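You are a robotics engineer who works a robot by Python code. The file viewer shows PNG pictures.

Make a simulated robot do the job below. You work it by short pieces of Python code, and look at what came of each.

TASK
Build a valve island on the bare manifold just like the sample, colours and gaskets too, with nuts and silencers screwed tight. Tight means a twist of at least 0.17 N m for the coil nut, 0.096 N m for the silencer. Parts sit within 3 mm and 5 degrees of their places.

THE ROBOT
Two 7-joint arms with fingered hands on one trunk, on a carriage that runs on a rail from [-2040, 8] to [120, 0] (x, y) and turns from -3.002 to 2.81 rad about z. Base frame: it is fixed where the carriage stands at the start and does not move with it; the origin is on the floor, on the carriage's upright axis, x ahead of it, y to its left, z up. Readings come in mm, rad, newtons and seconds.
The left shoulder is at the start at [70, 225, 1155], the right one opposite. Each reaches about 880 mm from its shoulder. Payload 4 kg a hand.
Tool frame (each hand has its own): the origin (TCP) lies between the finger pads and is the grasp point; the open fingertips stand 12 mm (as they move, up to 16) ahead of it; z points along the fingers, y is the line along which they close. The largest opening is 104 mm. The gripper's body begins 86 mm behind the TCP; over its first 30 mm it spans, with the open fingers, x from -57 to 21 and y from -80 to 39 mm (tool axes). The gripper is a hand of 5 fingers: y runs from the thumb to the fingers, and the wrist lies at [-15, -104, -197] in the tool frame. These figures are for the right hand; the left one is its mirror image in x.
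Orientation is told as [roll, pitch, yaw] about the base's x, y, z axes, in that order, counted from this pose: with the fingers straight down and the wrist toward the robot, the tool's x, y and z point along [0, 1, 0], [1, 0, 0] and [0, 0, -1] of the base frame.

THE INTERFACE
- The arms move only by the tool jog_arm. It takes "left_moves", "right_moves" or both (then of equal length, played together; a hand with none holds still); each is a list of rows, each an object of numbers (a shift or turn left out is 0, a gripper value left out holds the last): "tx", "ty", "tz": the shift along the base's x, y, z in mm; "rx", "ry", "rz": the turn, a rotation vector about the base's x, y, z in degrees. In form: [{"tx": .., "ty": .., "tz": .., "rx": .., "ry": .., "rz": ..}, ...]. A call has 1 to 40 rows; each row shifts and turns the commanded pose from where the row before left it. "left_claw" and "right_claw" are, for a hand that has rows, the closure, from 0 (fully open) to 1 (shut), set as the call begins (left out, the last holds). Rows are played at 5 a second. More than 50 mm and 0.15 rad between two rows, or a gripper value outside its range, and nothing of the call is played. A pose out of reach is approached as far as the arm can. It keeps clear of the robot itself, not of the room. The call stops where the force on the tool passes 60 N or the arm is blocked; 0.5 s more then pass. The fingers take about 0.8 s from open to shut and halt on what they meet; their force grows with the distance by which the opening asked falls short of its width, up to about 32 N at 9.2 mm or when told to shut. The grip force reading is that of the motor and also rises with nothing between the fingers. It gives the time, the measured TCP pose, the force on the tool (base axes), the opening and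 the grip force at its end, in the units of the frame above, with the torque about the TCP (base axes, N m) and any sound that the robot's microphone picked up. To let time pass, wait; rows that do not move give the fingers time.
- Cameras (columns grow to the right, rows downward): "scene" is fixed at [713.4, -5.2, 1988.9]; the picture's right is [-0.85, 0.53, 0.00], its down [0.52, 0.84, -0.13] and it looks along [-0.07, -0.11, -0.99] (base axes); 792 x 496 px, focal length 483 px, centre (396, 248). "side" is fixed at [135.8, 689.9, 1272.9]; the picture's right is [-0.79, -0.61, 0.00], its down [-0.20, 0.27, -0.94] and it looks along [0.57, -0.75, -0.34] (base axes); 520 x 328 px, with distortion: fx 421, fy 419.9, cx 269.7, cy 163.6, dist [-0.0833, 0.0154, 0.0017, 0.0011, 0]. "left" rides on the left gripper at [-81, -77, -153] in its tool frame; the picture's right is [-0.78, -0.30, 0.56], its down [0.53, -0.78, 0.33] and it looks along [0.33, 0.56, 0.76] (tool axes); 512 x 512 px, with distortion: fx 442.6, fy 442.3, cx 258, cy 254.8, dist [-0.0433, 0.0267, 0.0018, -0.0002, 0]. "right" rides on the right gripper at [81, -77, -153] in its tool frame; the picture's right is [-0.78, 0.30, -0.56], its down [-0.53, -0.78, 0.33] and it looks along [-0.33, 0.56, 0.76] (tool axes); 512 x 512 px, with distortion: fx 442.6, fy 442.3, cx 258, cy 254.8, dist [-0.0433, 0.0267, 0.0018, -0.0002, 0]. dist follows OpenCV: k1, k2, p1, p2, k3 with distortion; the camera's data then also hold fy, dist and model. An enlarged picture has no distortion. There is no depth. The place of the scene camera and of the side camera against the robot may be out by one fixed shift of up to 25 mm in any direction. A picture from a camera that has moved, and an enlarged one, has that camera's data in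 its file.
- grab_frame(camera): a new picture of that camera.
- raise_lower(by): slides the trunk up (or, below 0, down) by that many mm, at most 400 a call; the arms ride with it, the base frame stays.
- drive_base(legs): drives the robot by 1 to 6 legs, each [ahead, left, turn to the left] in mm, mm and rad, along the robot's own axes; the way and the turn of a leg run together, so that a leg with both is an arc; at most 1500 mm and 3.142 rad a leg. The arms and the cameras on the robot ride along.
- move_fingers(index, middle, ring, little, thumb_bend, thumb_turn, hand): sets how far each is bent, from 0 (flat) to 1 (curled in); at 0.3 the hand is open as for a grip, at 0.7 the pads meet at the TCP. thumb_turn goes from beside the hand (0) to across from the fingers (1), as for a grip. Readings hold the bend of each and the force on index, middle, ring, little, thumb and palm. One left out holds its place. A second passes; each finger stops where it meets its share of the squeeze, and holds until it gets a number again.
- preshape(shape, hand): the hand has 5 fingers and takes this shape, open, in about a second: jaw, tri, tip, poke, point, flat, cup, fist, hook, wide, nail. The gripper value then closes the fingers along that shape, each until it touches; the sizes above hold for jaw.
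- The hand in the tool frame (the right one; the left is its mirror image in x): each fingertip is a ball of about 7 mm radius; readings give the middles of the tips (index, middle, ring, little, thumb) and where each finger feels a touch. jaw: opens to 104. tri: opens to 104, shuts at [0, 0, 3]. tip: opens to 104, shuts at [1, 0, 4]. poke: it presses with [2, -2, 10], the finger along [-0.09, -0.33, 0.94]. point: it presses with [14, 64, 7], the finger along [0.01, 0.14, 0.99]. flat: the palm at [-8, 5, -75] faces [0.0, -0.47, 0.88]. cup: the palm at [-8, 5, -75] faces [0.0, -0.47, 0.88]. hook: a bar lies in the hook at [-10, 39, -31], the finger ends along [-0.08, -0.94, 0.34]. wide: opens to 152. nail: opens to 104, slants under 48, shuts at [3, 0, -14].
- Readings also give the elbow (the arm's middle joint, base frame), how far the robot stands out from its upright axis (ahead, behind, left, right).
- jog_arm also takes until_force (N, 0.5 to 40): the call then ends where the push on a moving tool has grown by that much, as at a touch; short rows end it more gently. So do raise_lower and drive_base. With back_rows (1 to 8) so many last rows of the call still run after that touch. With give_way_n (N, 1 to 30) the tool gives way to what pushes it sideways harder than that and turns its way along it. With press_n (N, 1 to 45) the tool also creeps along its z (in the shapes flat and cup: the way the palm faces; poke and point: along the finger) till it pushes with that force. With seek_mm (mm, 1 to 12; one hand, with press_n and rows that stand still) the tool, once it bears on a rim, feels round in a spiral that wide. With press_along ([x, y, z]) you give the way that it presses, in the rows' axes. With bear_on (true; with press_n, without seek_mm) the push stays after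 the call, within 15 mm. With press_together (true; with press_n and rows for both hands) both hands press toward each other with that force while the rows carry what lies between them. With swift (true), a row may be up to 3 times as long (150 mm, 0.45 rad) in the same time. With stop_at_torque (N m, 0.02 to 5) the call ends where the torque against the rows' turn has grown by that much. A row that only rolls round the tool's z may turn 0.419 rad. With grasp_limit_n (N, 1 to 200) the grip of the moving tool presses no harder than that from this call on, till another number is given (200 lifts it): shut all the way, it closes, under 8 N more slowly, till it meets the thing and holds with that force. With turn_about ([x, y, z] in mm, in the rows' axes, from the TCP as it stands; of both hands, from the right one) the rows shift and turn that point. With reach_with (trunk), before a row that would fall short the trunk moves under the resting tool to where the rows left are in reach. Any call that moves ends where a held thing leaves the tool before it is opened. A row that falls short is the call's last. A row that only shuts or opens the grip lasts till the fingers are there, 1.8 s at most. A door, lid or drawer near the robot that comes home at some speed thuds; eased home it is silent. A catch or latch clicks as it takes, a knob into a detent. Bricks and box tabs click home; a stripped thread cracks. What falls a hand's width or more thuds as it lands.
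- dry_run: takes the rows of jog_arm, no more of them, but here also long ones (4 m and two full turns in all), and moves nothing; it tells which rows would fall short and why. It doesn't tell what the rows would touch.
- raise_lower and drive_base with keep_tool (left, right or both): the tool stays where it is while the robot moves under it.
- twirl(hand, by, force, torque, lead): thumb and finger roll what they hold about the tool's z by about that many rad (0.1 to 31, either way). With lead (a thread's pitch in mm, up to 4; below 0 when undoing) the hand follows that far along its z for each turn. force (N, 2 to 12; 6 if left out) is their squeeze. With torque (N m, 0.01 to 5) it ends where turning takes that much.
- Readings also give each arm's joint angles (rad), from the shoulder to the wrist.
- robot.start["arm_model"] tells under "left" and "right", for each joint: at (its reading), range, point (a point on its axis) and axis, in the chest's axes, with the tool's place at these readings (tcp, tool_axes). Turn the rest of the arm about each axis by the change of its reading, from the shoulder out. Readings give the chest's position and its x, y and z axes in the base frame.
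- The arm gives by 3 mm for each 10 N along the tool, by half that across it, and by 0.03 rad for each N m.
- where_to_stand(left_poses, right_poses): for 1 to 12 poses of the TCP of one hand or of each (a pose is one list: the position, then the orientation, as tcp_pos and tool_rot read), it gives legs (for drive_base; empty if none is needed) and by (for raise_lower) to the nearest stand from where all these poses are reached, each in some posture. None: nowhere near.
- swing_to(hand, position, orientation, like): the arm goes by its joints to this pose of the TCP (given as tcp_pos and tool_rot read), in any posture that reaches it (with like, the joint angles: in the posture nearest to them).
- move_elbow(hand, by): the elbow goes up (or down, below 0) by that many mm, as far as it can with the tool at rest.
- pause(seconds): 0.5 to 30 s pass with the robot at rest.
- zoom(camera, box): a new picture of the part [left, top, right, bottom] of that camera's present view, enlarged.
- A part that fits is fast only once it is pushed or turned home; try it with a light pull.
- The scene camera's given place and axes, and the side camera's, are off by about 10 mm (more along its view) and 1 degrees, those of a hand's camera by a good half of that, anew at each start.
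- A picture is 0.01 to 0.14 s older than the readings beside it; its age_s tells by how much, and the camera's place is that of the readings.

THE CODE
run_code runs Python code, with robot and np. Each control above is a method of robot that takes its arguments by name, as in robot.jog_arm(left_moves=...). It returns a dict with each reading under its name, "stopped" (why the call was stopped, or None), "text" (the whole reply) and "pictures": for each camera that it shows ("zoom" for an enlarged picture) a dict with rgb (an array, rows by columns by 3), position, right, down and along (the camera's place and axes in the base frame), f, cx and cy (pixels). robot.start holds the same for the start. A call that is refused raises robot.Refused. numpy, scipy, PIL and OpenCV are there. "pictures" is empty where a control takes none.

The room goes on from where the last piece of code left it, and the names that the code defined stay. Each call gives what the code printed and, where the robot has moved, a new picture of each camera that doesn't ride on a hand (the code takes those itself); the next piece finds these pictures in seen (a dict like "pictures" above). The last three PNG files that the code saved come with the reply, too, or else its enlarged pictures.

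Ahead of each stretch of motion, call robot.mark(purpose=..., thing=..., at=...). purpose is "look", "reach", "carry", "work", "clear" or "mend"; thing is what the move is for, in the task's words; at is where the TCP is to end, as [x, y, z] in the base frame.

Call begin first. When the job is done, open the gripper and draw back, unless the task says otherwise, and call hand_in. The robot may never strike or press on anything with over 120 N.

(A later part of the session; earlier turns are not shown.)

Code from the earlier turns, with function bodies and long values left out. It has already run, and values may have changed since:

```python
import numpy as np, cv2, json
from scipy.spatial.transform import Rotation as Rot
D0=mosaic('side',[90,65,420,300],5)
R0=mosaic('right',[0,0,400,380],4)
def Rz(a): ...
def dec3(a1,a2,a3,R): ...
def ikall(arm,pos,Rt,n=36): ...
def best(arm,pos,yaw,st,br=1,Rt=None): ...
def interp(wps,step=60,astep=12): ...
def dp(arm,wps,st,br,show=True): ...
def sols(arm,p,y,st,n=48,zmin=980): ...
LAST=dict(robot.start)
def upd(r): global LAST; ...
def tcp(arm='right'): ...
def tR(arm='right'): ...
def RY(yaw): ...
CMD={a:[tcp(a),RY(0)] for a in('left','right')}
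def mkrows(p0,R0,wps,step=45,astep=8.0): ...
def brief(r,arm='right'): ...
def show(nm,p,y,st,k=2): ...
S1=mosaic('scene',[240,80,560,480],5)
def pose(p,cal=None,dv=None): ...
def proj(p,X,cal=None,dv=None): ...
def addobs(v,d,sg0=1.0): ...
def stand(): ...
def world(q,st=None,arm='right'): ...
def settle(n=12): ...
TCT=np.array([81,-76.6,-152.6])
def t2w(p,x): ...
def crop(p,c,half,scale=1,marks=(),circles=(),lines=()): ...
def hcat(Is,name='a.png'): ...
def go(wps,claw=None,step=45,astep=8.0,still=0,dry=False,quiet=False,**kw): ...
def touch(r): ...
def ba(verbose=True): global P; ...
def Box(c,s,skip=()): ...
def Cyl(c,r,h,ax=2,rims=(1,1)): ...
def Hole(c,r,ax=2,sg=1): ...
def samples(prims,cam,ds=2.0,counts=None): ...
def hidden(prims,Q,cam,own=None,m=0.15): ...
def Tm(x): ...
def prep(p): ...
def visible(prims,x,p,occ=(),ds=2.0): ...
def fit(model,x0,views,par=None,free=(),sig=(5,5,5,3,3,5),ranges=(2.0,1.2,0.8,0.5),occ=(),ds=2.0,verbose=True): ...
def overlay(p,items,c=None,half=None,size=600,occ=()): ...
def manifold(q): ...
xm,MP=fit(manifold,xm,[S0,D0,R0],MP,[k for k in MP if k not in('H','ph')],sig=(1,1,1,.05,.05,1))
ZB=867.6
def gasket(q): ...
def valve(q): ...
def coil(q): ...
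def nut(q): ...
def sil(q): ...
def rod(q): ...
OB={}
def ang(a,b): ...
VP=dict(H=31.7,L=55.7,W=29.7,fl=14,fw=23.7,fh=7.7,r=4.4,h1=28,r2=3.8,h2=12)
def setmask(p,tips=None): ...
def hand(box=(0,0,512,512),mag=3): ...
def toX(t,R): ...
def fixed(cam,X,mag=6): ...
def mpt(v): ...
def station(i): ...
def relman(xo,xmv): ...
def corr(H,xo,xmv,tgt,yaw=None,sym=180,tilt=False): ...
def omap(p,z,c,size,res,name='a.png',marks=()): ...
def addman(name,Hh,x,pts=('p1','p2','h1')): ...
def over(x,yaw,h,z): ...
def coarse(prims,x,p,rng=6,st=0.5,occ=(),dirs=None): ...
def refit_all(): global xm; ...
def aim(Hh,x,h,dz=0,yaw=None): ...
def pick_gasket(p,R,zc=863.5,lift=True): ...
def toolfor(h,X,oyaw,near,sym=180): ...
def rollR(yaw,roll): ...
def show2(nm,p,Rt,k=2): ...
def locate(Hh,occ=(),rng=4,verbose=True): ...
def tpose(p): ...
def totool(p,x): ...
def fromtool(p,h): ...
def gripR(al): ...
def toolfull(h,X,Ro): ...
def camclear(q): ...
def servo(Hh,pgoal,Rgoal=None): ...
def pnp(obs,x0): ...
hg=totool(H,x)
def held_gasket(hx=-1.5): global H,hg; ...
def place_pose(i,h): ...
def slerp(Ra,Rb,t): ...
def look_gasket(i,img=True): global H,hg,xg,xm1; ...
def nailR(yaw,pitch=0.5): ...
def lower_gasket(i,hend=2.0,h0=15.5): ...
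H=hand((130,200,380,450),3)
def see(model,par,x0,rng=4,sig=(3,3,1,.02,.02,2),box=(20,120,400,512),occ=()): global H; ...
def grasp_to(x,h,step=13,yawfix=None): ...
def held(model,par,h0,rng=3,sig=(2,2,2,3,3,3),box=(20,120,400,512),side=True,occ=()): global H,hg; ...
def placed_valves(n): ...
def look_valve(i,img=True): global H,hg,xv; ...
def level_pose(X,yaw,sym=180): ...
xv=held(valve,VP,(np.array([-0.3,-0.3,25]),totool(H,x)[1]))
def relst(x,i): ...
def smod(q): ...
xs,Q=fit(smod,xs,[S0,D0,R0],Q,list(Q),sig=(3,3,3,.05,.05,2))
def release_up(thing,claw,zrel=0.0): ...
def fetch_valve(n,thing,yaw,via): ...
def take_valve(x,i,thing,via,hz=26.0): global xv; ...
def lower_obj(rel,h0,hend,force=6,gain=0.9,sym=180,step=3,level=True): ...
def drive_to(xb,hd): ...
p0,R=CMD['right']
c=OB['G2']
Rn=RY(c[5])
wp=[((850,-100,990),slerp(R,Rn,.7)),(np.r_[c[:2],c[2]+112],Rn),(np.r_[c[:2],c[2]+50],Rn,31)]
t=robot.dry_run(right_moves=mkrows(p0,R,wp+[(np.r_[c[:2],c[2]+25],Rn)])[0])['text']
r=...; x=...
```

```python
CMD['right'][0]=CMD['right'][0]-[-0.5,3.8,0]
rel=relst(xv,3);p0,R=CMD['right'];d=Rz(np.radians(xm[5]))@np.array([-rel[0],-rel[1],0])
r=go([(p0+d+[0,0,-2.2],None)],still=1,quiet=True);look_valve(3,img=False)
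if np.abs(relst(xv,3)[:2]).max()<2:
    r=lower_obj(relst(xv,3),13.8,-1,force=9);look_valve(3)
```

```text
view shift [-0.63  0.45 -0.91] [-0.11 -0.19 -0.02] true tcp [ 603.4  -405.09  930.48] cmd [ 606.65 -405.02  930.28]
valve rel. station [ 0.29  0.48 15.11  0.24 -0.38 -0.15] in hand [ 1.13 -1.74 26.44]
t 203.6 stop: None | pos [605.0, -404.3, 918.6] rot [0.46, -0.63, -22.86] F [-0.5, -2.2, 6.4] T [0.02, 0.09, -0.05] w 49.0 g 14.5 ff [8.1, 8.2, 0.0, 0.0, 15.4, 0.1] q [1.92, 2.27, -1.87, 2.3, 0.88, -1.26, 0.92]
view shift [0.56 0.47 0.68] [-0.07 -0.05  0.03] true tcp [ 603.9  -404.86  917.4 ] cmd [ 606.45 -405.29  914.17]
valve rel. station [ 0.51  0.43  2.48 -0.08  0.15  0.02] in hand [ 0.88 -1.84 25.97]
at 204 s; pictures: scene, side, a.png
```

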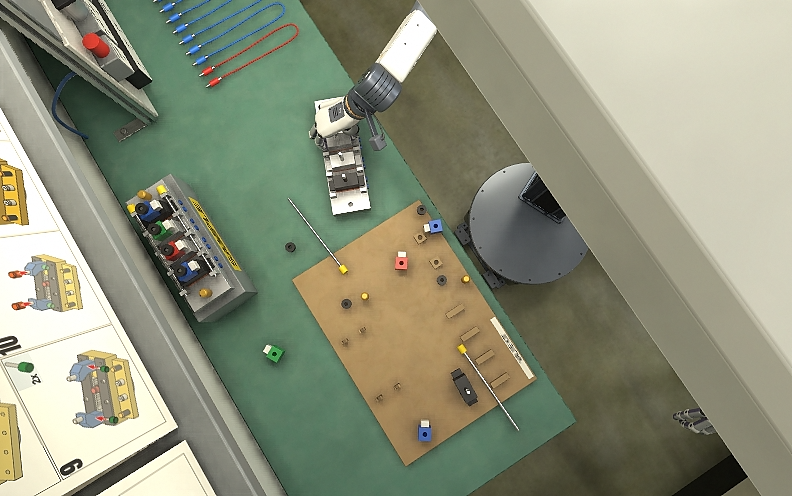

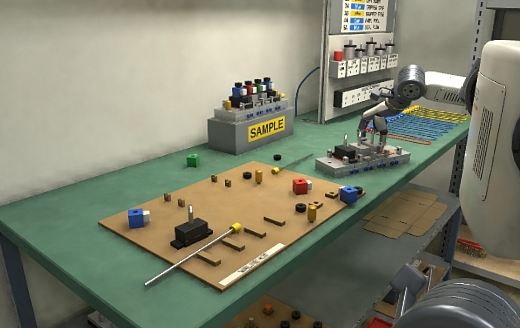

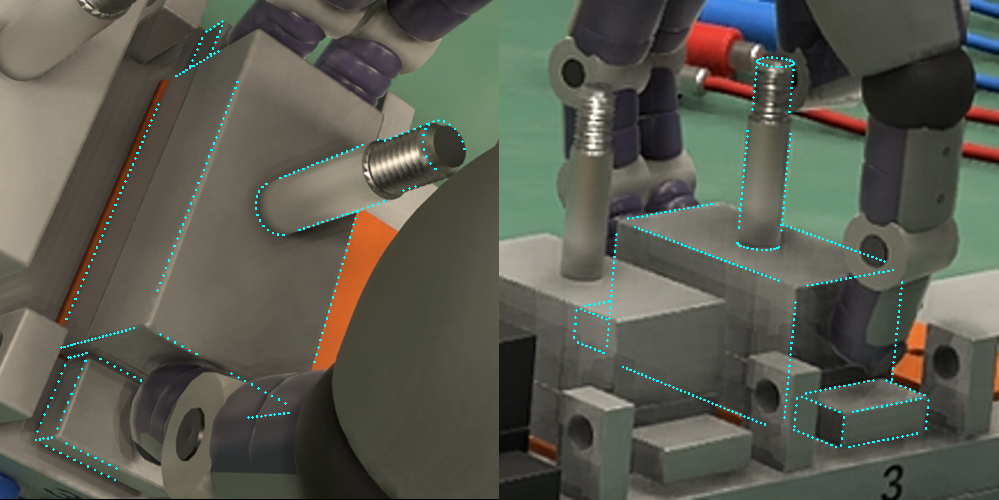

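```python
CMD['right'][0]=CMD['right'][0]+[-2,0.3,0]
r=release_up('grey valve',0.33,-0.5)
x=fetch_valve('K2','black valve',OB['K2'][5],[(720,-240,995,.3),(705,40,990,.75)])
if x is not None and np.abs(totool(H,x)[0][:2]).max()<6:
    take_valve(x,4,'black valve',[(690,150,950,.15),(745,-120,955,.6),(745,-330,955,.9),(700,-460,955,1.0)])
```

```text
every row is in reach

t 209.5 stop: None | pos [665.9, 231.6, 916.2] rot [0.11, -0.23, 86.0] F [-0.2, 0.1, -0.2] T [0.01, 0.01, -0.02] w 70.3 g 0.1 ff [0.1, 0.0, 0.1, 0.0, 0.0, 0.0] q [1.62, 0.49, -1.75, 1.52, 1.68, -0.77, -0.09]
seen [666.78 229.81 867.06  -0.1   -0.1   86.03] vs [-0.08 -2.49 -0.2   0.16 -0.01 -0.44] in tool [-2.25 -1.57 49.37]
t 210.5 stop: None | pos [668.2, 230.6, 894.8] rot [0.11, -0.23, 86.0] F [0.3, 0.8, 0.1] T [0.0, -0.02, 0.04] w 70.3 g 0.1 ff [0.0, 0.0, 0.0, 0.0, 0.0, 0.1] q [1.58, 0.48, -1.76, 1.51, 1.65, -0.74, -0.1]
t 212.2 stop: None | pos [668.2, 230.5, 894.7] rot [0.11, -0.23, 86.0] F [0.3, 0.1, 0.9] T [0.05, 0.0, 0.0] w 49.4 g 15.2 ff [7.1, 7.2, 0.0, 0.1, 14.6, 0.0] q [1.58, 0.48, -1.76, 1.51, 1.65, -0.74, -0.1]
   tips [8.1, 32.6, 4.1] [-8.7, 32.5, 3.4] [-0.2, -33.5, 3.9] touch [[7.4, 27.2, 4.3], [-8.9, 27.4, 3.3], None, None, [0.5, -29.0, 2.8]]
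held [667.95 228.27 896.93  -0.31   0.58  86.14] in tool [-0.11 -1.04 27.79]
right hand would fall short: row 18, 19, 20, 21, 22 (row 18: joint 3, 6 at its end (1 is at the shoulder); short by 10.0 mm and 0.017 rad; another posture of the arm reaches the last pose; with reach_with the robot looks for a place from which the rows are in reach)
at 213 s; pictures: scene, side, 948_zoom.png, 949_zoom.png, 950_zoom.png
```

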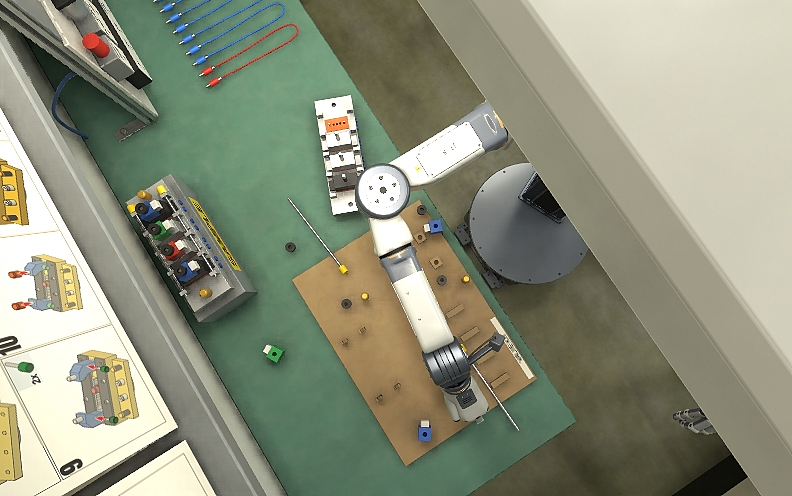

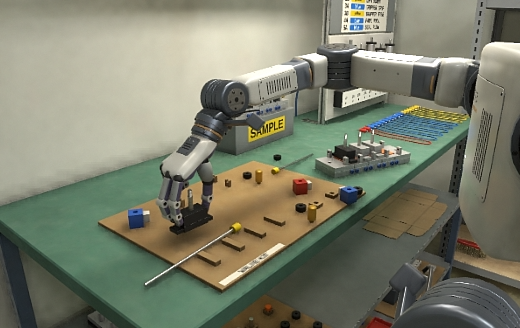

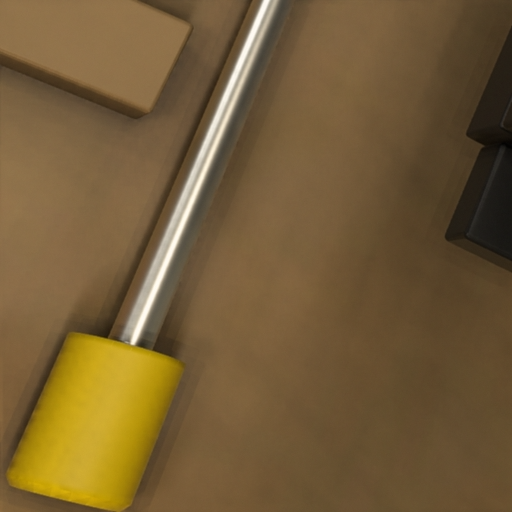

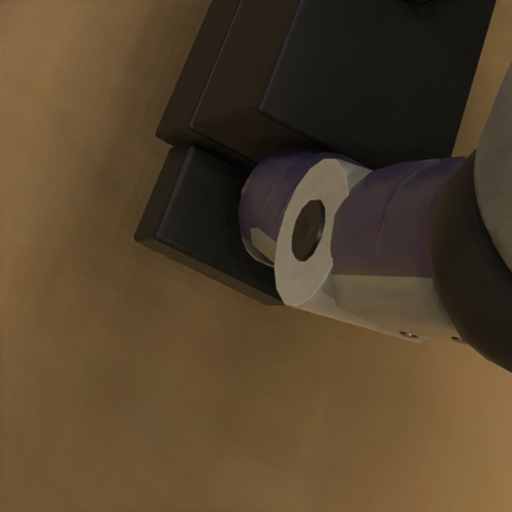

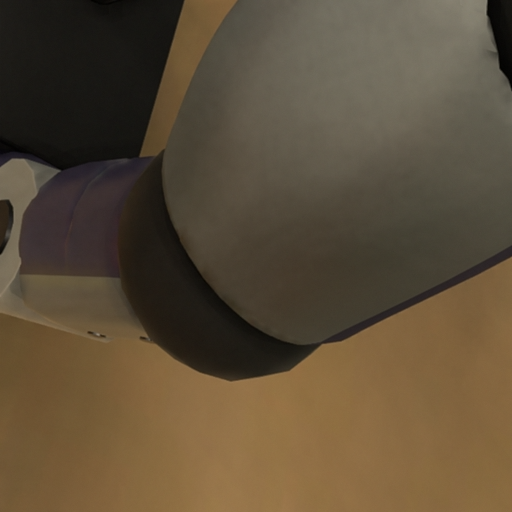

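```python
def dry(wp,start=None,step=45,astep=8.0):
    rows=mkrows(*(start or CMD['right']),wp,step,astep)[0]
    if len(rows)>40: rows=mkrows(*(start or CMD['right']),wp,120,20)[0]
    t=robot.dry_run(right_moves=rows)['text'].split('right fingertips')[0].strip();return t.startswith('every row'),t[:170],len(rows)
p0,R=CMD['right'];p,Rn=level_pose(station(4)+[0,0,17.0],xm[5]);b=Rz(np.radians(xm[5]))@[1,0,0]
cand={}
for nm,via in dict(a=[(690,150,950,.15),(745,-120,955,.55),(735,-330,955,.75),(680,-455,955,.85)],b=[(690,150,950,.15),(740,-120,955,.6),(715,-330,955,.9),(675,-440,955,1)],c=[(690,150,950,.1),(745,-120,955,.4),(735,-330,955,.55),(680,-455,955,.7)]).items():
    wp=[(v[:3],slerp(R,Rn,v[3])) for v in via]+[(p+45*b+[0,0,20],Rn),(p+8*b+[0,0,16],Rn,38),(p,Rn,18)]
    cand[nm]=wp;print(nm,dry(wp+[(p-[0,0,16],Rn)]))
```

```text
a (False, 'right hand would fall short: row 19, 20, 21 (row 19: joint 3, 6 at its end (1 is at the shoulder); short by 31.0 mm and 0.087 rad; another posture of the arm reaches the ', 23)
b (False, 'right hand would fall short: row 17, 18, 19, 20 (row 17: joint 3, 6 at its end (1 is at the shoulder); short by 14.0 mm and 0.017 rad; another posture of the arm reaches ', 22)
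c (False, 'right hand would fall short: row 19, 20, 21, 22 (row 19: joint 3, 6 at its end (1 is at the shoulder); short by 11.0 mm and 0.07 rad; another posture of the arm reaches t', 24)
at 213 s; pictures: scene, side
```

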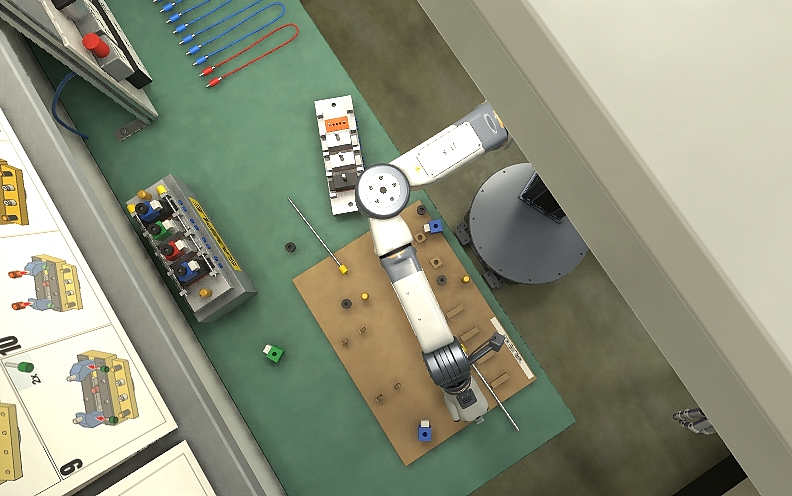

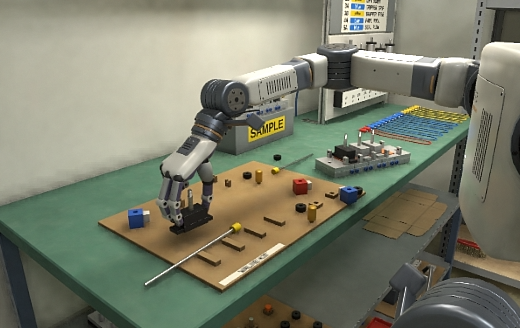

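```python
def pitchR(yaw,pt): return RY(yaw)@Rot.from_euler('x',pt,degrees=True).as_matrix()   # pt>0: wrist toward the tool's +y
def camcl(q,st):
    p,R,pts=world(q,st);c=p+R@TCT;a,b=pts[3],pts[5];d=(b-a)/np.linalg.norm(b-a);u=np.clip((c-a)@d,0,np.linalg.norm(b-a));return np.linalg.norm(c-a-u*d)
def bestq(p,Rt,st):
    s=[o for o in sols('right',p,Rt,st,n=36) if o[1][5]<0 and o[1][2]<0.9 and o[1][0]>-0.5 and o[1][1]<1.45]
    return max(s,key=lambda o:o[0]) if s else None
print(pitchR(157,20)@[-15,-104,-197])
TT=[('v4',station(4)+[0,0,30],RY(-22.6)),('r2p',(626,155,879),RY(-2)),('r1p',(758,-148,879),RY(5)),
('bs',mpt((36,-331,18)),RY(-22.6)),('be',mpt((36,-113,18)),RY(-22.6)),
('fs0',mpt((-36,-331,18)),RY(157.4)),('fe0',mpt((-36,-113,18)),RY(157.4)),('fs20',mpt((-36,-331,18)),pitchR(157.4,20)),('fe20',mpt((-36,-113,18)),pitchR(157.4,20))]
for st_ in [(120,0.1,1155),(120,-0.1,1155),(120,0.1,1260),(120,-0.1,1260),(120,0.1,1340),(120,-0.1,1340),(60,0,1260)]:
    row=[]
    for nm,p_,R_ in TT:
        o=bestq(np.array(p_,float),R_,st_);row.append('%s %s'%(nm,'--' if o is None else '%.2f/c%d/j2=%.1f'%(o[0],camcl(o[1],st_),o[1][1])))
    print(st_,' '.join(row))
```

```text
[ 33.8    1.95 220.69]
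(120, 0.1, 1155) v4 0.33/c109/j2=1.1 r2p 0.42/c109/j2=0.0 r1p 0.76/c109/j2=0.8 bs -- be 0.50/c109/j2=1.1 fs0 -- fe0 0.11/c90/j2=1.4 fs20 -- fe20 0.15/c84/j2=1.4
(120, -0.1, 1155) v4 0.44/c109/j2=1.4 r2p 0.20/c109/j2=-0.2 r1p 0.88/c109/j2=0.5 bs 0.89/c109/j2=1.2 be 0.60/c109/j2=1.4 fs0 -- fe0 0.21/c96/j2=1.0 fs20 -- fe20 0.34/c90/j2=1.2
(120, 0.1, 1260) v4 0.43/c109/j2=0.7 r2p 0.43/c109/j2=0.0 r1p 0.88/c109/j2=0.8 bs -- be 0.61/c109/j2=0.7 fs0 -- fe0 0.33/c100/j2=1.3 fs20 -- fe20 0.43/c95/j2=1.4
(120, -0.1, 1260) v4 0.53/c109/j2=0.8 r2p 0.19/c109/j2=-0.2 r1p 0.89/c109/j2=0.5 bs 0.97/c109/j2=1.0 be 0.70/c109/j2=1.4 fs0 0.00/c109/j2=1.0 fe0 0.30/c100/j2=1.0 fs20 -- fe20 0.55/c99/j2=1.2
(120, 0.1, 1340) v4 0.57/c109/j2=0.6 r2p 0.40/c109/j2=-0.0 r1p 1.05/c109/j2=0.7 bs 0.93/c108/j2=0.7 be 0.75/c109/j2=0.6 fs0 0.10/c109/j2=1.2 fe0 0.31/c103/j2=1.2 fs20 0.07/c109/j2=0.9 fe20 0.51/c103/j2=1.4
(120, -0.1, 1340) v4 0.67/c109/j2=0.7 r2p 0.17/c109/j2=-0.2 r1p 0.81/c109/j2=0.4 bs 1.19/c109/j2=1.4 be 0.85/c109/j2=0.6 fs0 0.12/c109/j2=0.9 fe0 0.28/c103/j2=0.9 fs20 0.05/c109/j2=0.8 fe20 0.51/c102/j2=1.1
(60, 0, 1260) v4 0.66/c109/j2=1.4 r2p 0.27/c109/j2=-0.1 r1p 0.91/c109/j2=0.5 bs 1.01/c109/j2=1.1 be 0.84/c109/j2=1.4 fs0 0.15/c109/j2=1.0 fe0 0.24/c104/j2=0.9 fs20 -- fe20 0.49/c100/j2=1.2
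at 213 s; pictures: none, as the robot has not moved
```

```python
robot.mark(purpose='carry',thing='black valve',at=[*map(float,station(4)[:2]),918])
r=go([(CMD['right'][0]+[0,-5,32],None)],quiet=True)
drive_to(120,0.0);brief(LAST)
p0,R=CMD['right'];p,Rn=level_pose(station(4)+[0,0,17.0],xm[5]);b=Rz(np.radians(xm[5]))@[1,0,0]
via=[(735,-180,957,.5),(725,-350,957,.9),(680,-465,957,1)]
wp=[(v[:3],slerp(R,Rn,v[3])) for v in via]+[(p+45*b+[0,0,20],Rn),(p+8*b+[0,0,16],Rn,38),(p,Rn,18)]
ok=dry(wp+[(p-[0,0,16],Rn)]);print(ok)
if ok[0]:
    r=go(wp,still=1,quiet=True);brief(r);look_valve(4)
```

```text
stand [ 118.9    -0.01 1150.7 ] None
[712.52 -16.63 955.89] [712.8 -14.2 954.4]
t 215.8 stop: None | pos [712.8, -14.2, 954.4] rot [0.06, -0.06, 62.05] F [-0.3, -0.2, -1.6] T [0.03, 0.02, -0.01] w 49.4 g 15.4 ff [7.0, 7.4, 0.1, 0.1, 14.4, 0.0] q [1.67, 0.51, -1.71, 1.54, 1.72, -0.84, -0.09]
(True, 'every row is in reach', 19)
t 219.8 stop: None | pos [584.2, -451.0, 936.5] rot [0.52, -0.8, -23.55] F [-0.5, 0.2, -2.2] T [-0.01, 0.04, 0.03] w 49.3 g 15.3 ff [7.4, 6.9, 0.0, 0.0, 14.2, 0.0] q [1.79, 1.61, -1.86, 2.14, 0.96, -1.15, 1.08]
view shift [-0.73  0.44  0.96] [-0.23 -0.26  0.17] true tcp [ 583.23 -450.48  936.59] cmd [ 583.68 -450.02  933.73]
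valve rel. station [-0.38  1.01 20.87  0.87 -1.21 -1.54] in hand [ 1.53 -1.48 26.77]
at 220 s; pictures: scene, side, a.png
```

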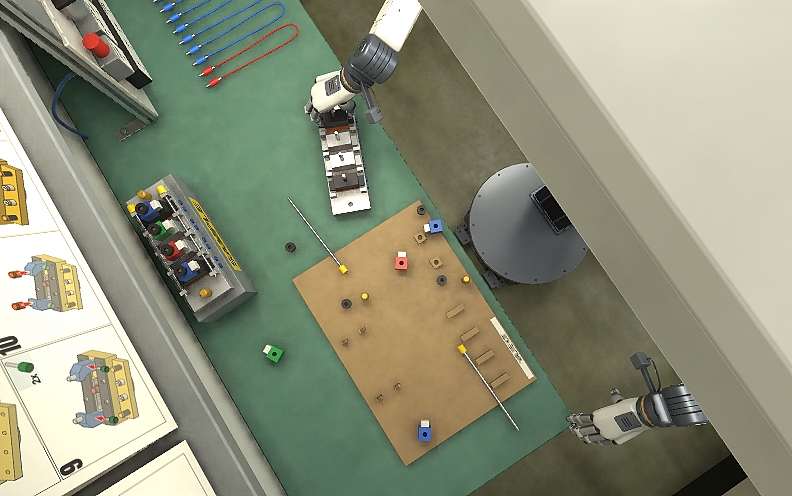

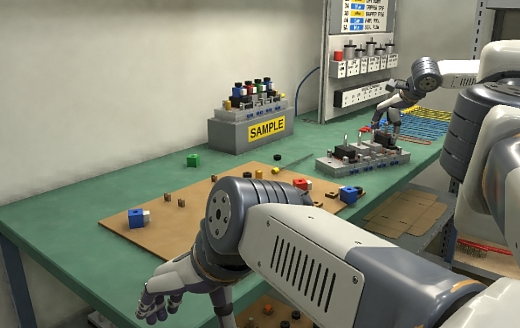

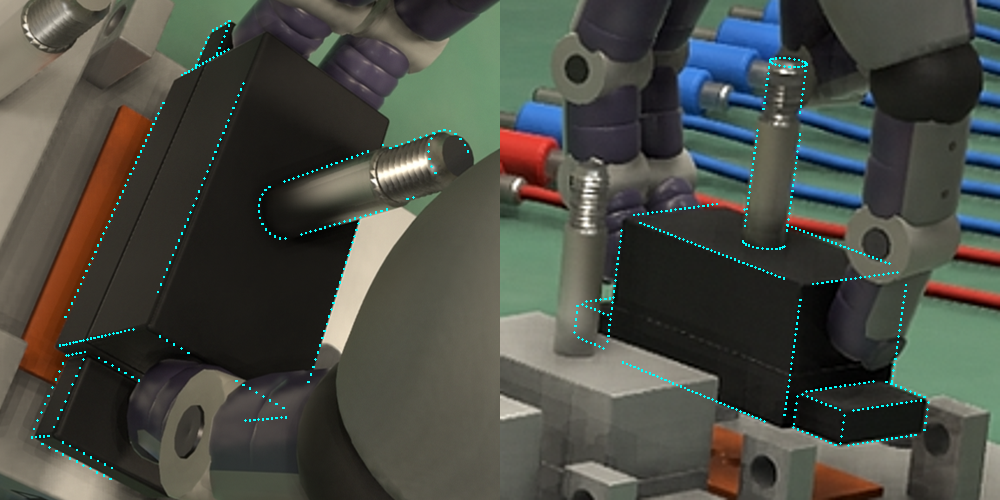

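```python
CMD['right'][0]=CMD['right'][0]+[0,0,2.3]
r=lower_obj(relst(xv,4),14.5,-1,force=9);look_valve(4)
RP=dict(kl=17.6,R=7.9,r=3.0,L=213)
for n,c,a in(('rod1',(757.5,-147,ZB+8),-175.4),('rod2',(625,156,ZB+8),2)):
    x0=np.r_[c,-3.5 if n=='rod1' else -2,0,a]
    x0=coarse(rod(RP),x0,S1,5);OB[n],q=fit(rod,x0,[S1,D0]+([R0] if n=='rod1' else []),RP,list(RP),sig=(3,3,2,3,.01,3),ranges=(4,3,2,1.2,.8,.5))
    t,R=Tm(OB[n]);print(n,'tip',t+R@[0,q['kl']/2+q['L'],0])
```

```text
t 222.3 stop: stopped in row 8 (right hand): the force on the tool changed by as much as was asked; the commanded pose now lies on the row's line, as far along as the tool got | pos [583.5, -449.8, 918.9] rot [-0.4, 0.23, -21.89] F [0.2, -0.8, 1.1] T [-0.04, -0.05, -0.02] w 48.9 g 15.2 ff [7.4, 7.2, 0.0, 0.1, 15.2, 0.0] q [1.75, 1.59, -1.87, 2.12, 0.94, -1.11, 1.06]
view shift [-0.69 -0.08 -0.44] [-0.15 -0.05  0.01] true tcp [ 584.22 -450.56  918.61] cmd [ 583.5 -449.8  918.9]
valve rel. station [-0.15  0.4   3.24 -0.77 -0.36  0.62] in hand [ 1.04 -1.53 26.43]
fit [ 756.45 -144.9   876.37   -3.51    0.   -174.5 ] sd [0.08 0.08 0.11 0.05 0.01 0.04] n [285, 283, 282] inl 0.74 {'kl': 17.81, 'R': 7.27, 'r': 0.83, 'L': 212.75}
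rod1 tip [ 777.66 -365.11  862.79]
fit [624.52 157.01 876.33  -1.56   0.     2.52] sd [0.11 0.08 0.12 0.05 0.01 0.05] n [281, 278] inl 0.82 {'kl': 17.95, 'R': 6.96, 'r': 0.79, 'L': 212.03}
rod2 tip [614.81 377.72 870.31]
at 222 s; pictures: scene, side, a.png
```

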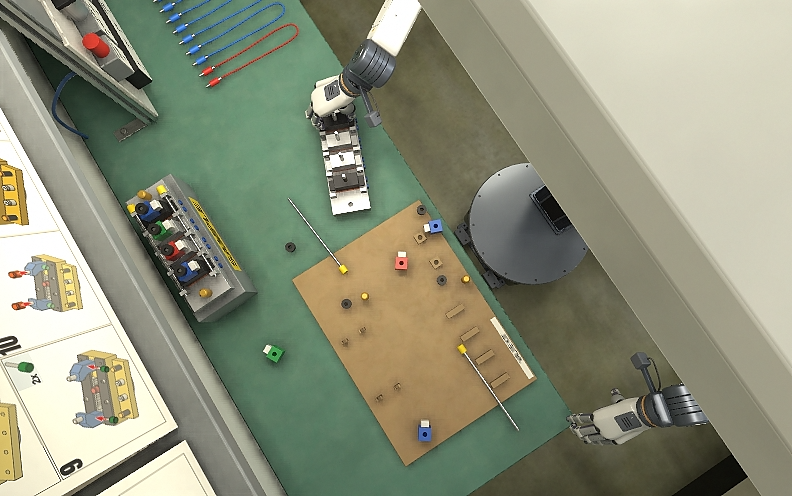

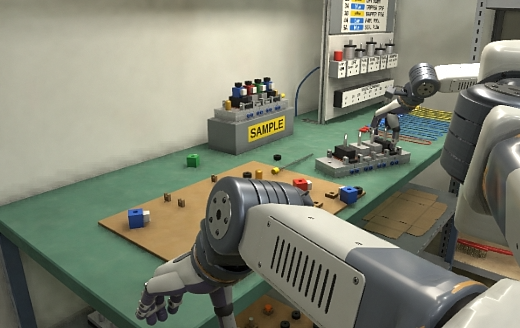

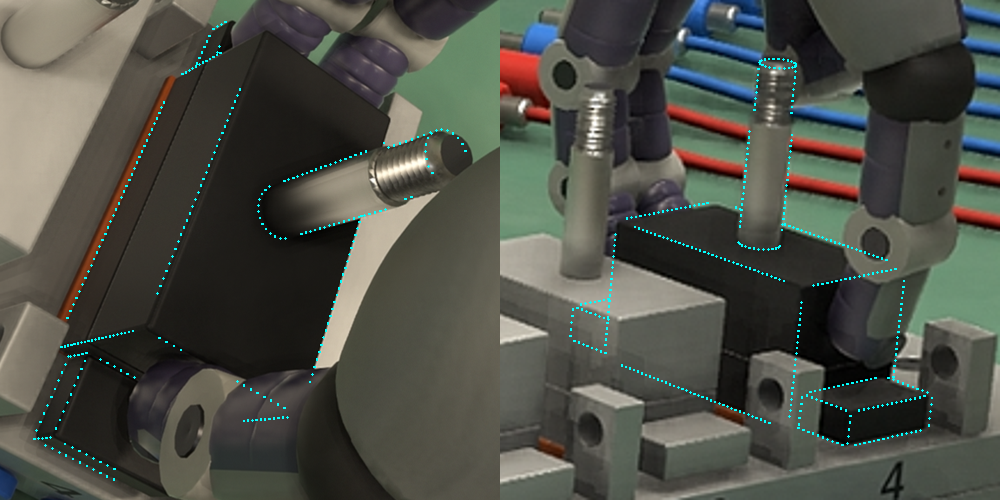

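```python
RP=dict(kl=17.9,R=8.0,r=3.0,L=213)
def knob(q): return [Cyl((0,-q['kl']/2,0),q['R'],q['kl'],ax=1)]
p0,R=CMD['right'];c=OB['rod2'];Rn=RY(c[5])
wp=[(p0+[0,0,30],None,30),(np.r_[p0[:2],990],None,45),((720,-260,995),slerp(R,Rn,.5)),((680,40,960),Rn),(np.r_[c[:2],935],Rn),(np.r_[c[:2],903],Rn,32)]
ok=dry(wp+[(np.r_[c[:2],880],Rn)]);print(ok)
if ok[0]:
    r=release_up('black valve',0.33,0)
    robot.mark(purpose='reach',thing='tie rod',at=[float(c[0]),float(c[1]),880])
    r=go(wp[:3],quiet=True)
    r=go(wp[3:],claw=0.73,still=1,quiet=True);brief(r);print(r['right_fingertips'])
    x=see(knob,RP,c,sig=(3,3,1,.3,.01,.5),box=(0,60,400,460))
    overlay(H,[(rod(RP),x)],c=proj(H,x[:3])[0]+[-120,-80],half=420,size=700).save('a.png')
```

```text
(True, 'every row is in reach', 20)
t 229.4 stop: None | pos [623.9, 154.0, 903.6] rot [0.11, 0.17, 2.46] F [-0.4, 0.2, 0.3] T [0.03, -0.01, -0.01] w 28.0 g 0.1 ff [0.1, 0.0, 0.0, 0.0, 0.0, 0.0] q [1.5, -0.07, -1.65, 1.58, 0.86, -1.52, 1.64]
[[8.6, 21.0, 4.2], [-9.5, 21.1, 4.2], [-25.7, -7.0, -55.5], [-35.3, -7.9, -61.9], [-1.1, -22.8, 2.0]]
seen [627.86 154.54 870.63  -1.81  -0.     1.65] vs [ 3.34 -2.47 -5.7  -0.25 -0.   -0.87] in tool [-0.14  2.4  32.68]
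at 229 s; pictures: scene, side, a.png
```

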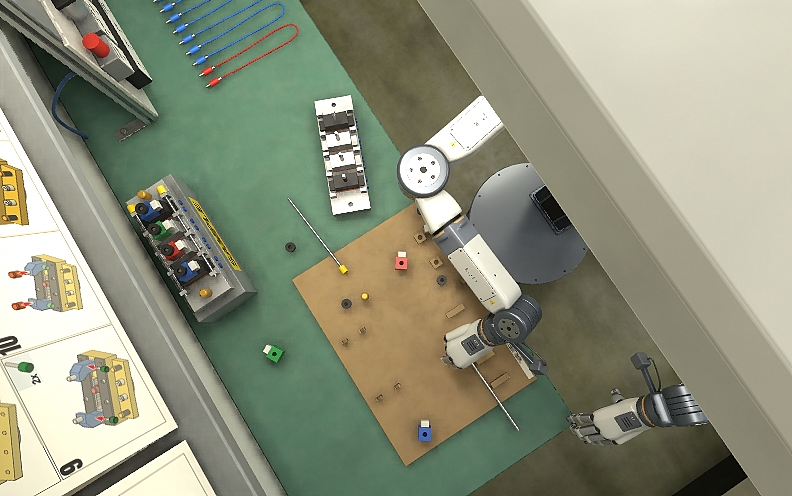

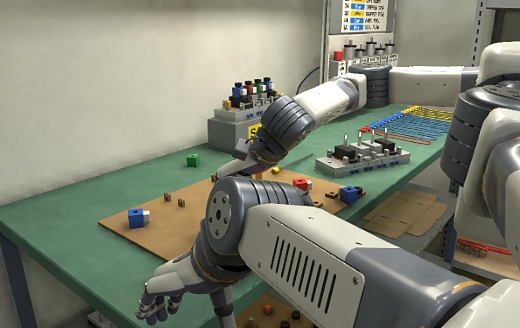

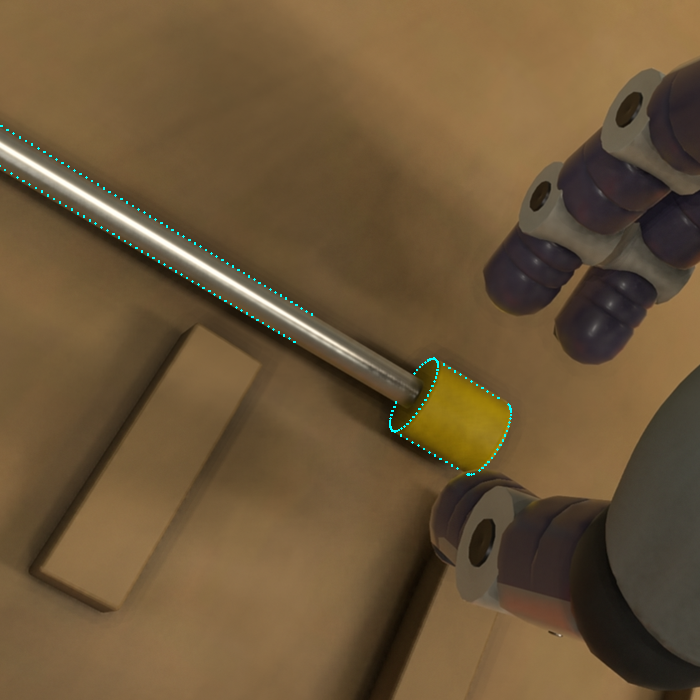

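```python
import inspect
names=['go','dry','mkrows','upd','brief','touch','tcp','tR','RY','hand','fixed','locate','tpose','totool','fromtool','t2w','fit','overlay','crop','hcat','save','zoom','see','rod','knob','mpt','station','drive_to','stand','held','grasp_to','level_pose','lower_obj','release_up','omap','proj','onz','tri','coarse','rollR','pitchR','nailR','sols','show','show2','bestq','camclear','servo','relman','relst','smod','coil','nut','sil','Box','Cyl','Hole']
a=robot.grab_frame(camera='scene')['pictures']['scene'];b=robot.grab_frame(camera='side')['pictures']['side'];c=robot.grab_frame(camera='right')['pictures']['right']
from PIL import Image
Image.fromarray(a['rgb']).resize((1584,992),Image.LANCZOS).save('a.png')
Image.fromarray(b['rgb']).resize((1040,656),Image.LANCZOS).save('b.png')
Image.fromarray(c['rgb']).resize((1024,1024),Image.LANCZOS).save('c.png')
```

```text
at 229 s; pictures: a.png, b.png, c.png
```

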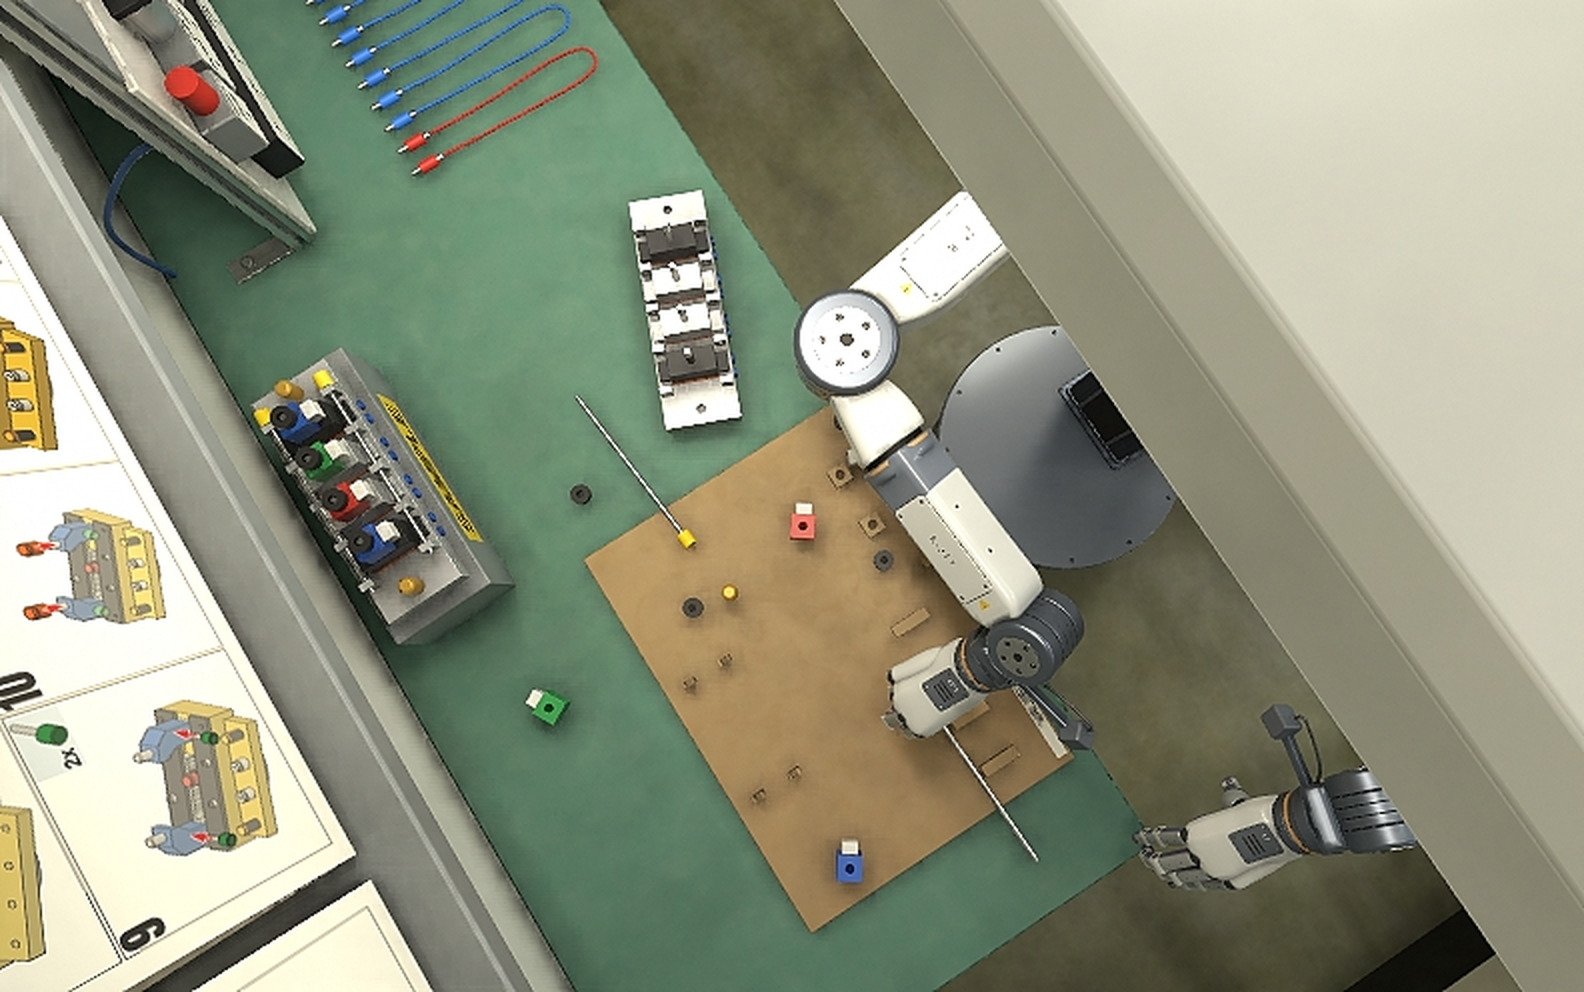

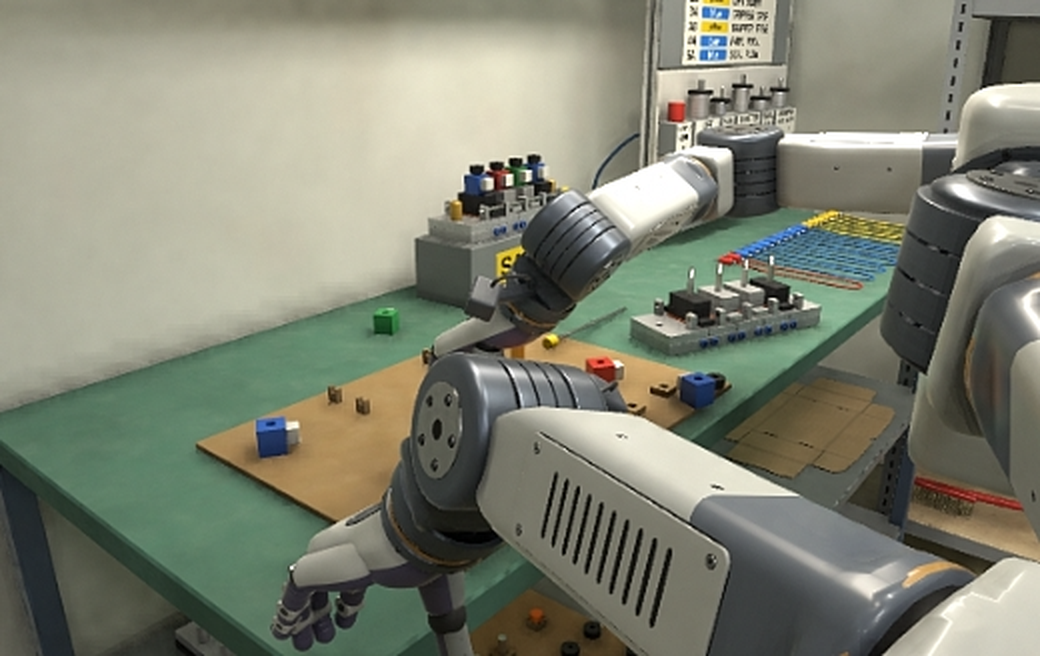

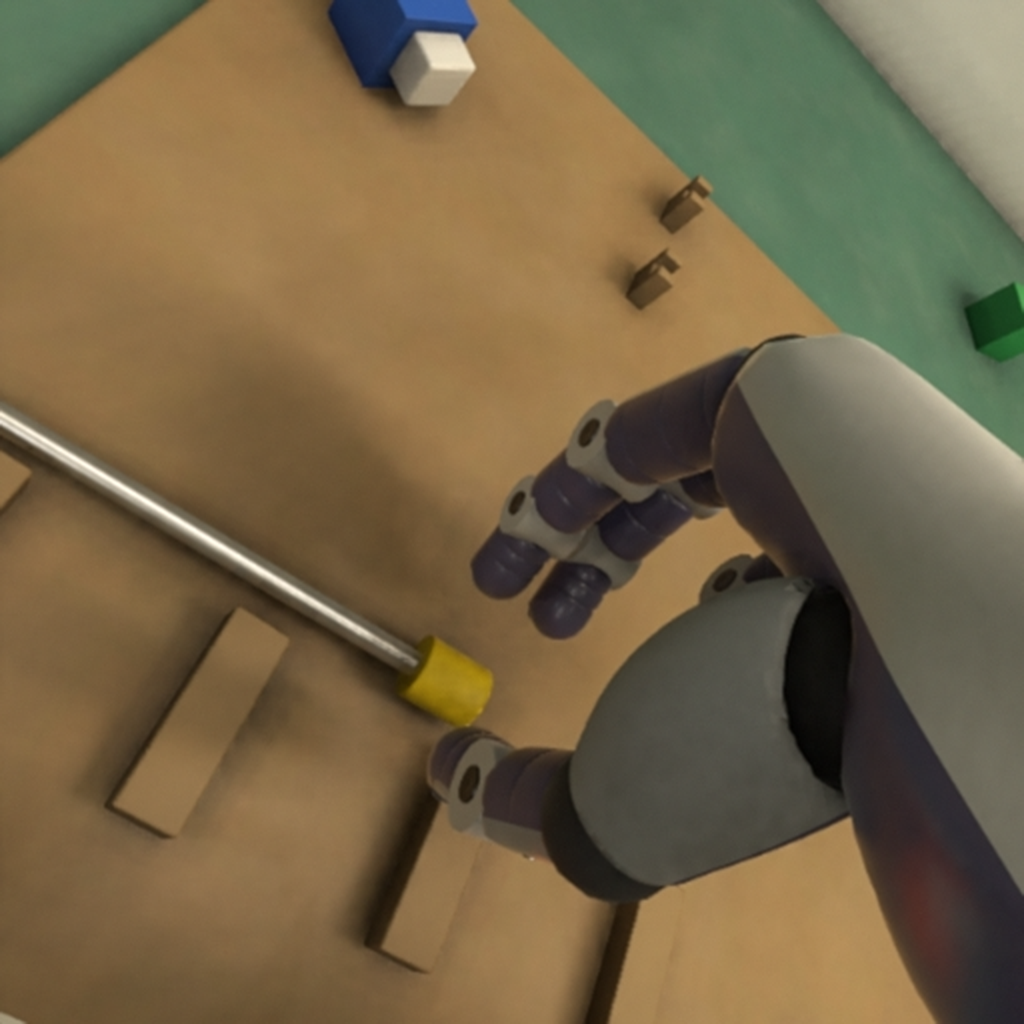

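```python
print(Q)
H=hand((20,120,400,512),3)
x0=OB['rod2'].copy()
for R_ in (8.0,7.7,7.5):
    x,par=fit(knob,x0,[H],{**RP,'R':R_},free=('R','kl'),sig=(4,4,0.05,0.05,0.05,1))
    print(totool(H,x)[0])
overlay(H,[(knob(par),x)],half=120).save('a.png')
```

```text
{'zv': 2.9810136719920575, 'zc': 34.768520535460766, 'zn': 78.55092562953438, 'zs': 29.66824420884432, 'ky': -104.60020986569793, 'kl': 17.31226603299493, 'kr': 7.761732688625847, 'rz': 14.782269048665606, 'rr': 3.1644385907401995, 'rl': 212.78649595823902}
fit [625.32 156.94 876.33  -1.57  -0.     1.63] sd [0.06 0.06 0.05 0.05 0.05 0.48] n [67] inl 0.76 {'R': 7.8, 'kl': 17.32}
[ 2.38 -0.04 26.99]
fit [625.33 156.94 876.33  -1.57  -0.     1.68] sd [0.06 0.06 0.05 0.05 0.05 0.51] n [68] inl 0.76 {'R': 7.8, 'kl': 17.31}
[ 2.38 -0.03 26.99]
fit [625.33 156.93 876.33  -1.57  -0.     1.6 ] sd [0.06 0.06 0.05 0.05 0.05 0.51] n [67] inl 0.75 {'R': 7.8, 'kl': 17.31}
[ 2.37 -0.03 26.99]
at 229 s; pictures: a.png
```

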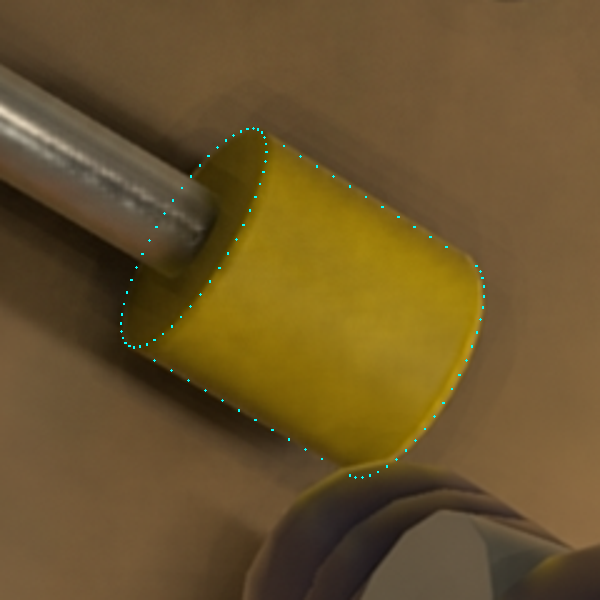

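```python
RP['R']=7.8;RP['kl']=17.3
x[5]=2.5;OB['rod2']=x.copy()
robot.mark(purpose='reach',thing='tie rod',at=[625.3,157.3,880.0])
p0,R=CMD['right'];d=totool(H,x)[0]-np.array([-0.4,-0.8,3.7])
r=go([(p0+R@[d[0],d[1],8],None,10),(p0+R@d,None,6)],until_force=6)
touch(r)
H=hand((20,120,400,512),3)
x2,par=fit(knob,x,[H],RP,sig=(4,4,0.05,0.05,0.05,1));print(totool(H,x2)[0],H['tp'])
overlay(H,[(knob(par),x2)],half=200).save('a.png')
```

```text
t 230.8 stop: None | pos [626.1, 160.2, 880.3] rot [0.34, 0.23, 2.64] F [-1.5, -1.6, 4.8] T [-0.01, 0.11, 0.06] w 28.3 g 0.0 ff [0.1, 0.5, 0.0, 0.1, 4.1, 0.0] q [1.4, -0.08, -1.64, 1.53, 0.76, -1.52, 1.61]
    ["right joints allow a turn about the tool's z of: [0.873, -2.618]"]
   tips [8.6, 21.0, 4.2] [-9.5, 21.1, 4.2] [0.0, -23.5, 2.6] touch [None, [-13.2, 19.7, 12.1], None, None, [4.2, -25.8, 11.7]]
fit [623.3  159.24 876.32  -1.56   0.     3.03] sd [0.07 0.07 0.06 0.05 0.05 0.72] n [66] inl 0.70 {}
[-2.16 -2.87  2.73] [626.09 161.51 879.05]
at 231 s; pictures: scene, side, a.png
```

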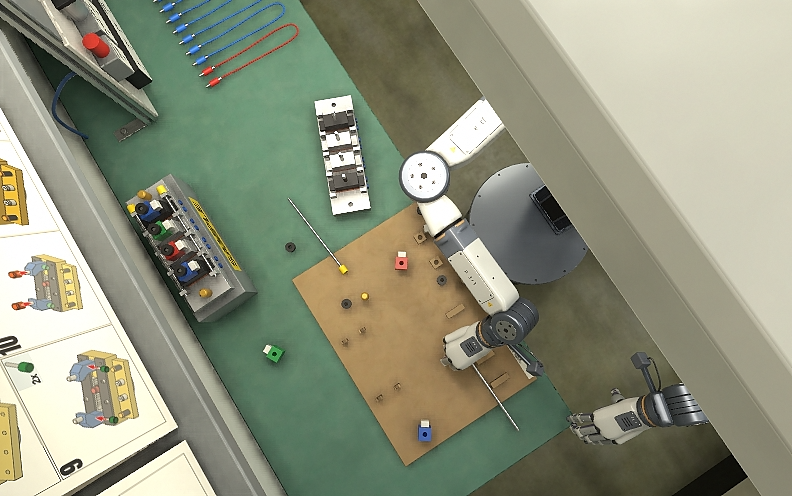

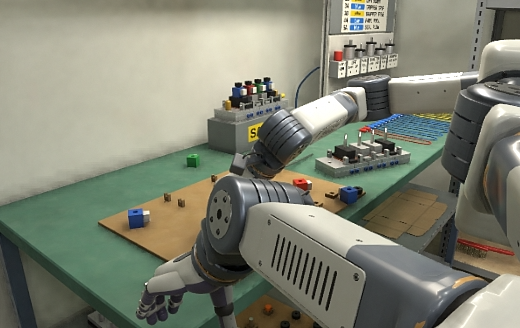

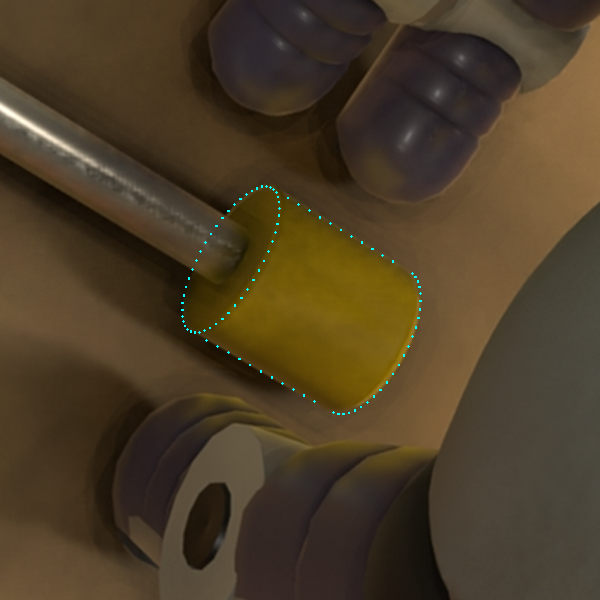

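```python
p0,R=CMD['right']
r=go([(p0+R@[-2.0,-1.6,-0.9],None)],quiet=True)
r=go([],still=4,claw=1.0,grasp_limit_n=25);touch(r)
H=hand((20,120,400,512),3)
x2,par=fit(knob,fromtool(H,(np.array([-0.4,-1,4.0]),H['tR'].T@Tm(x)[1])),[H],RP,sig=(4,4,0.3,0.5,0.05,2));print(totool(H,x2)[0],H['tp'])
overlay(H,[(knob(par),x2)],half=200).save('a.png')
```

```text
t 232.9 stop: None | pos [626.2, 157.8, 880.3] rot [0.23, 0.11, 2.52] F [-0.4, -0.6, 1.8] T [-0.01, 0.05, 0.04] w 9.3 g 22.4 ff [13.0, 13.6, 0.0, 0.0, 24.9, 0.1] q [1.4, -0.08, -1.64, 1.55, 0.76, -1.53, 1.61]
    ["right joints allow a turn about the tool's z of: [0.873, -2.618]"]
   tips [9.9, 9.8, 2.6] [-9.6, 12.6, 4.5] [0.9, -11.1, 1.8] touch [[8.0, 6.6, 4.0], [-8.2, 8.2, 3.7], None, None, [-1.0, -6.4, 3.0]]
fit [623.04 156.5  874.95  -1.7   -0.     4.43] sd [0.32 0.17 0.3  0.55 0.05 2.62] n [20] inl 0.75 {}
[-1.73 -1.75  4.03] [624.73 158.29 878.98]
at 233 s; pictures: scene, side, a.png
```

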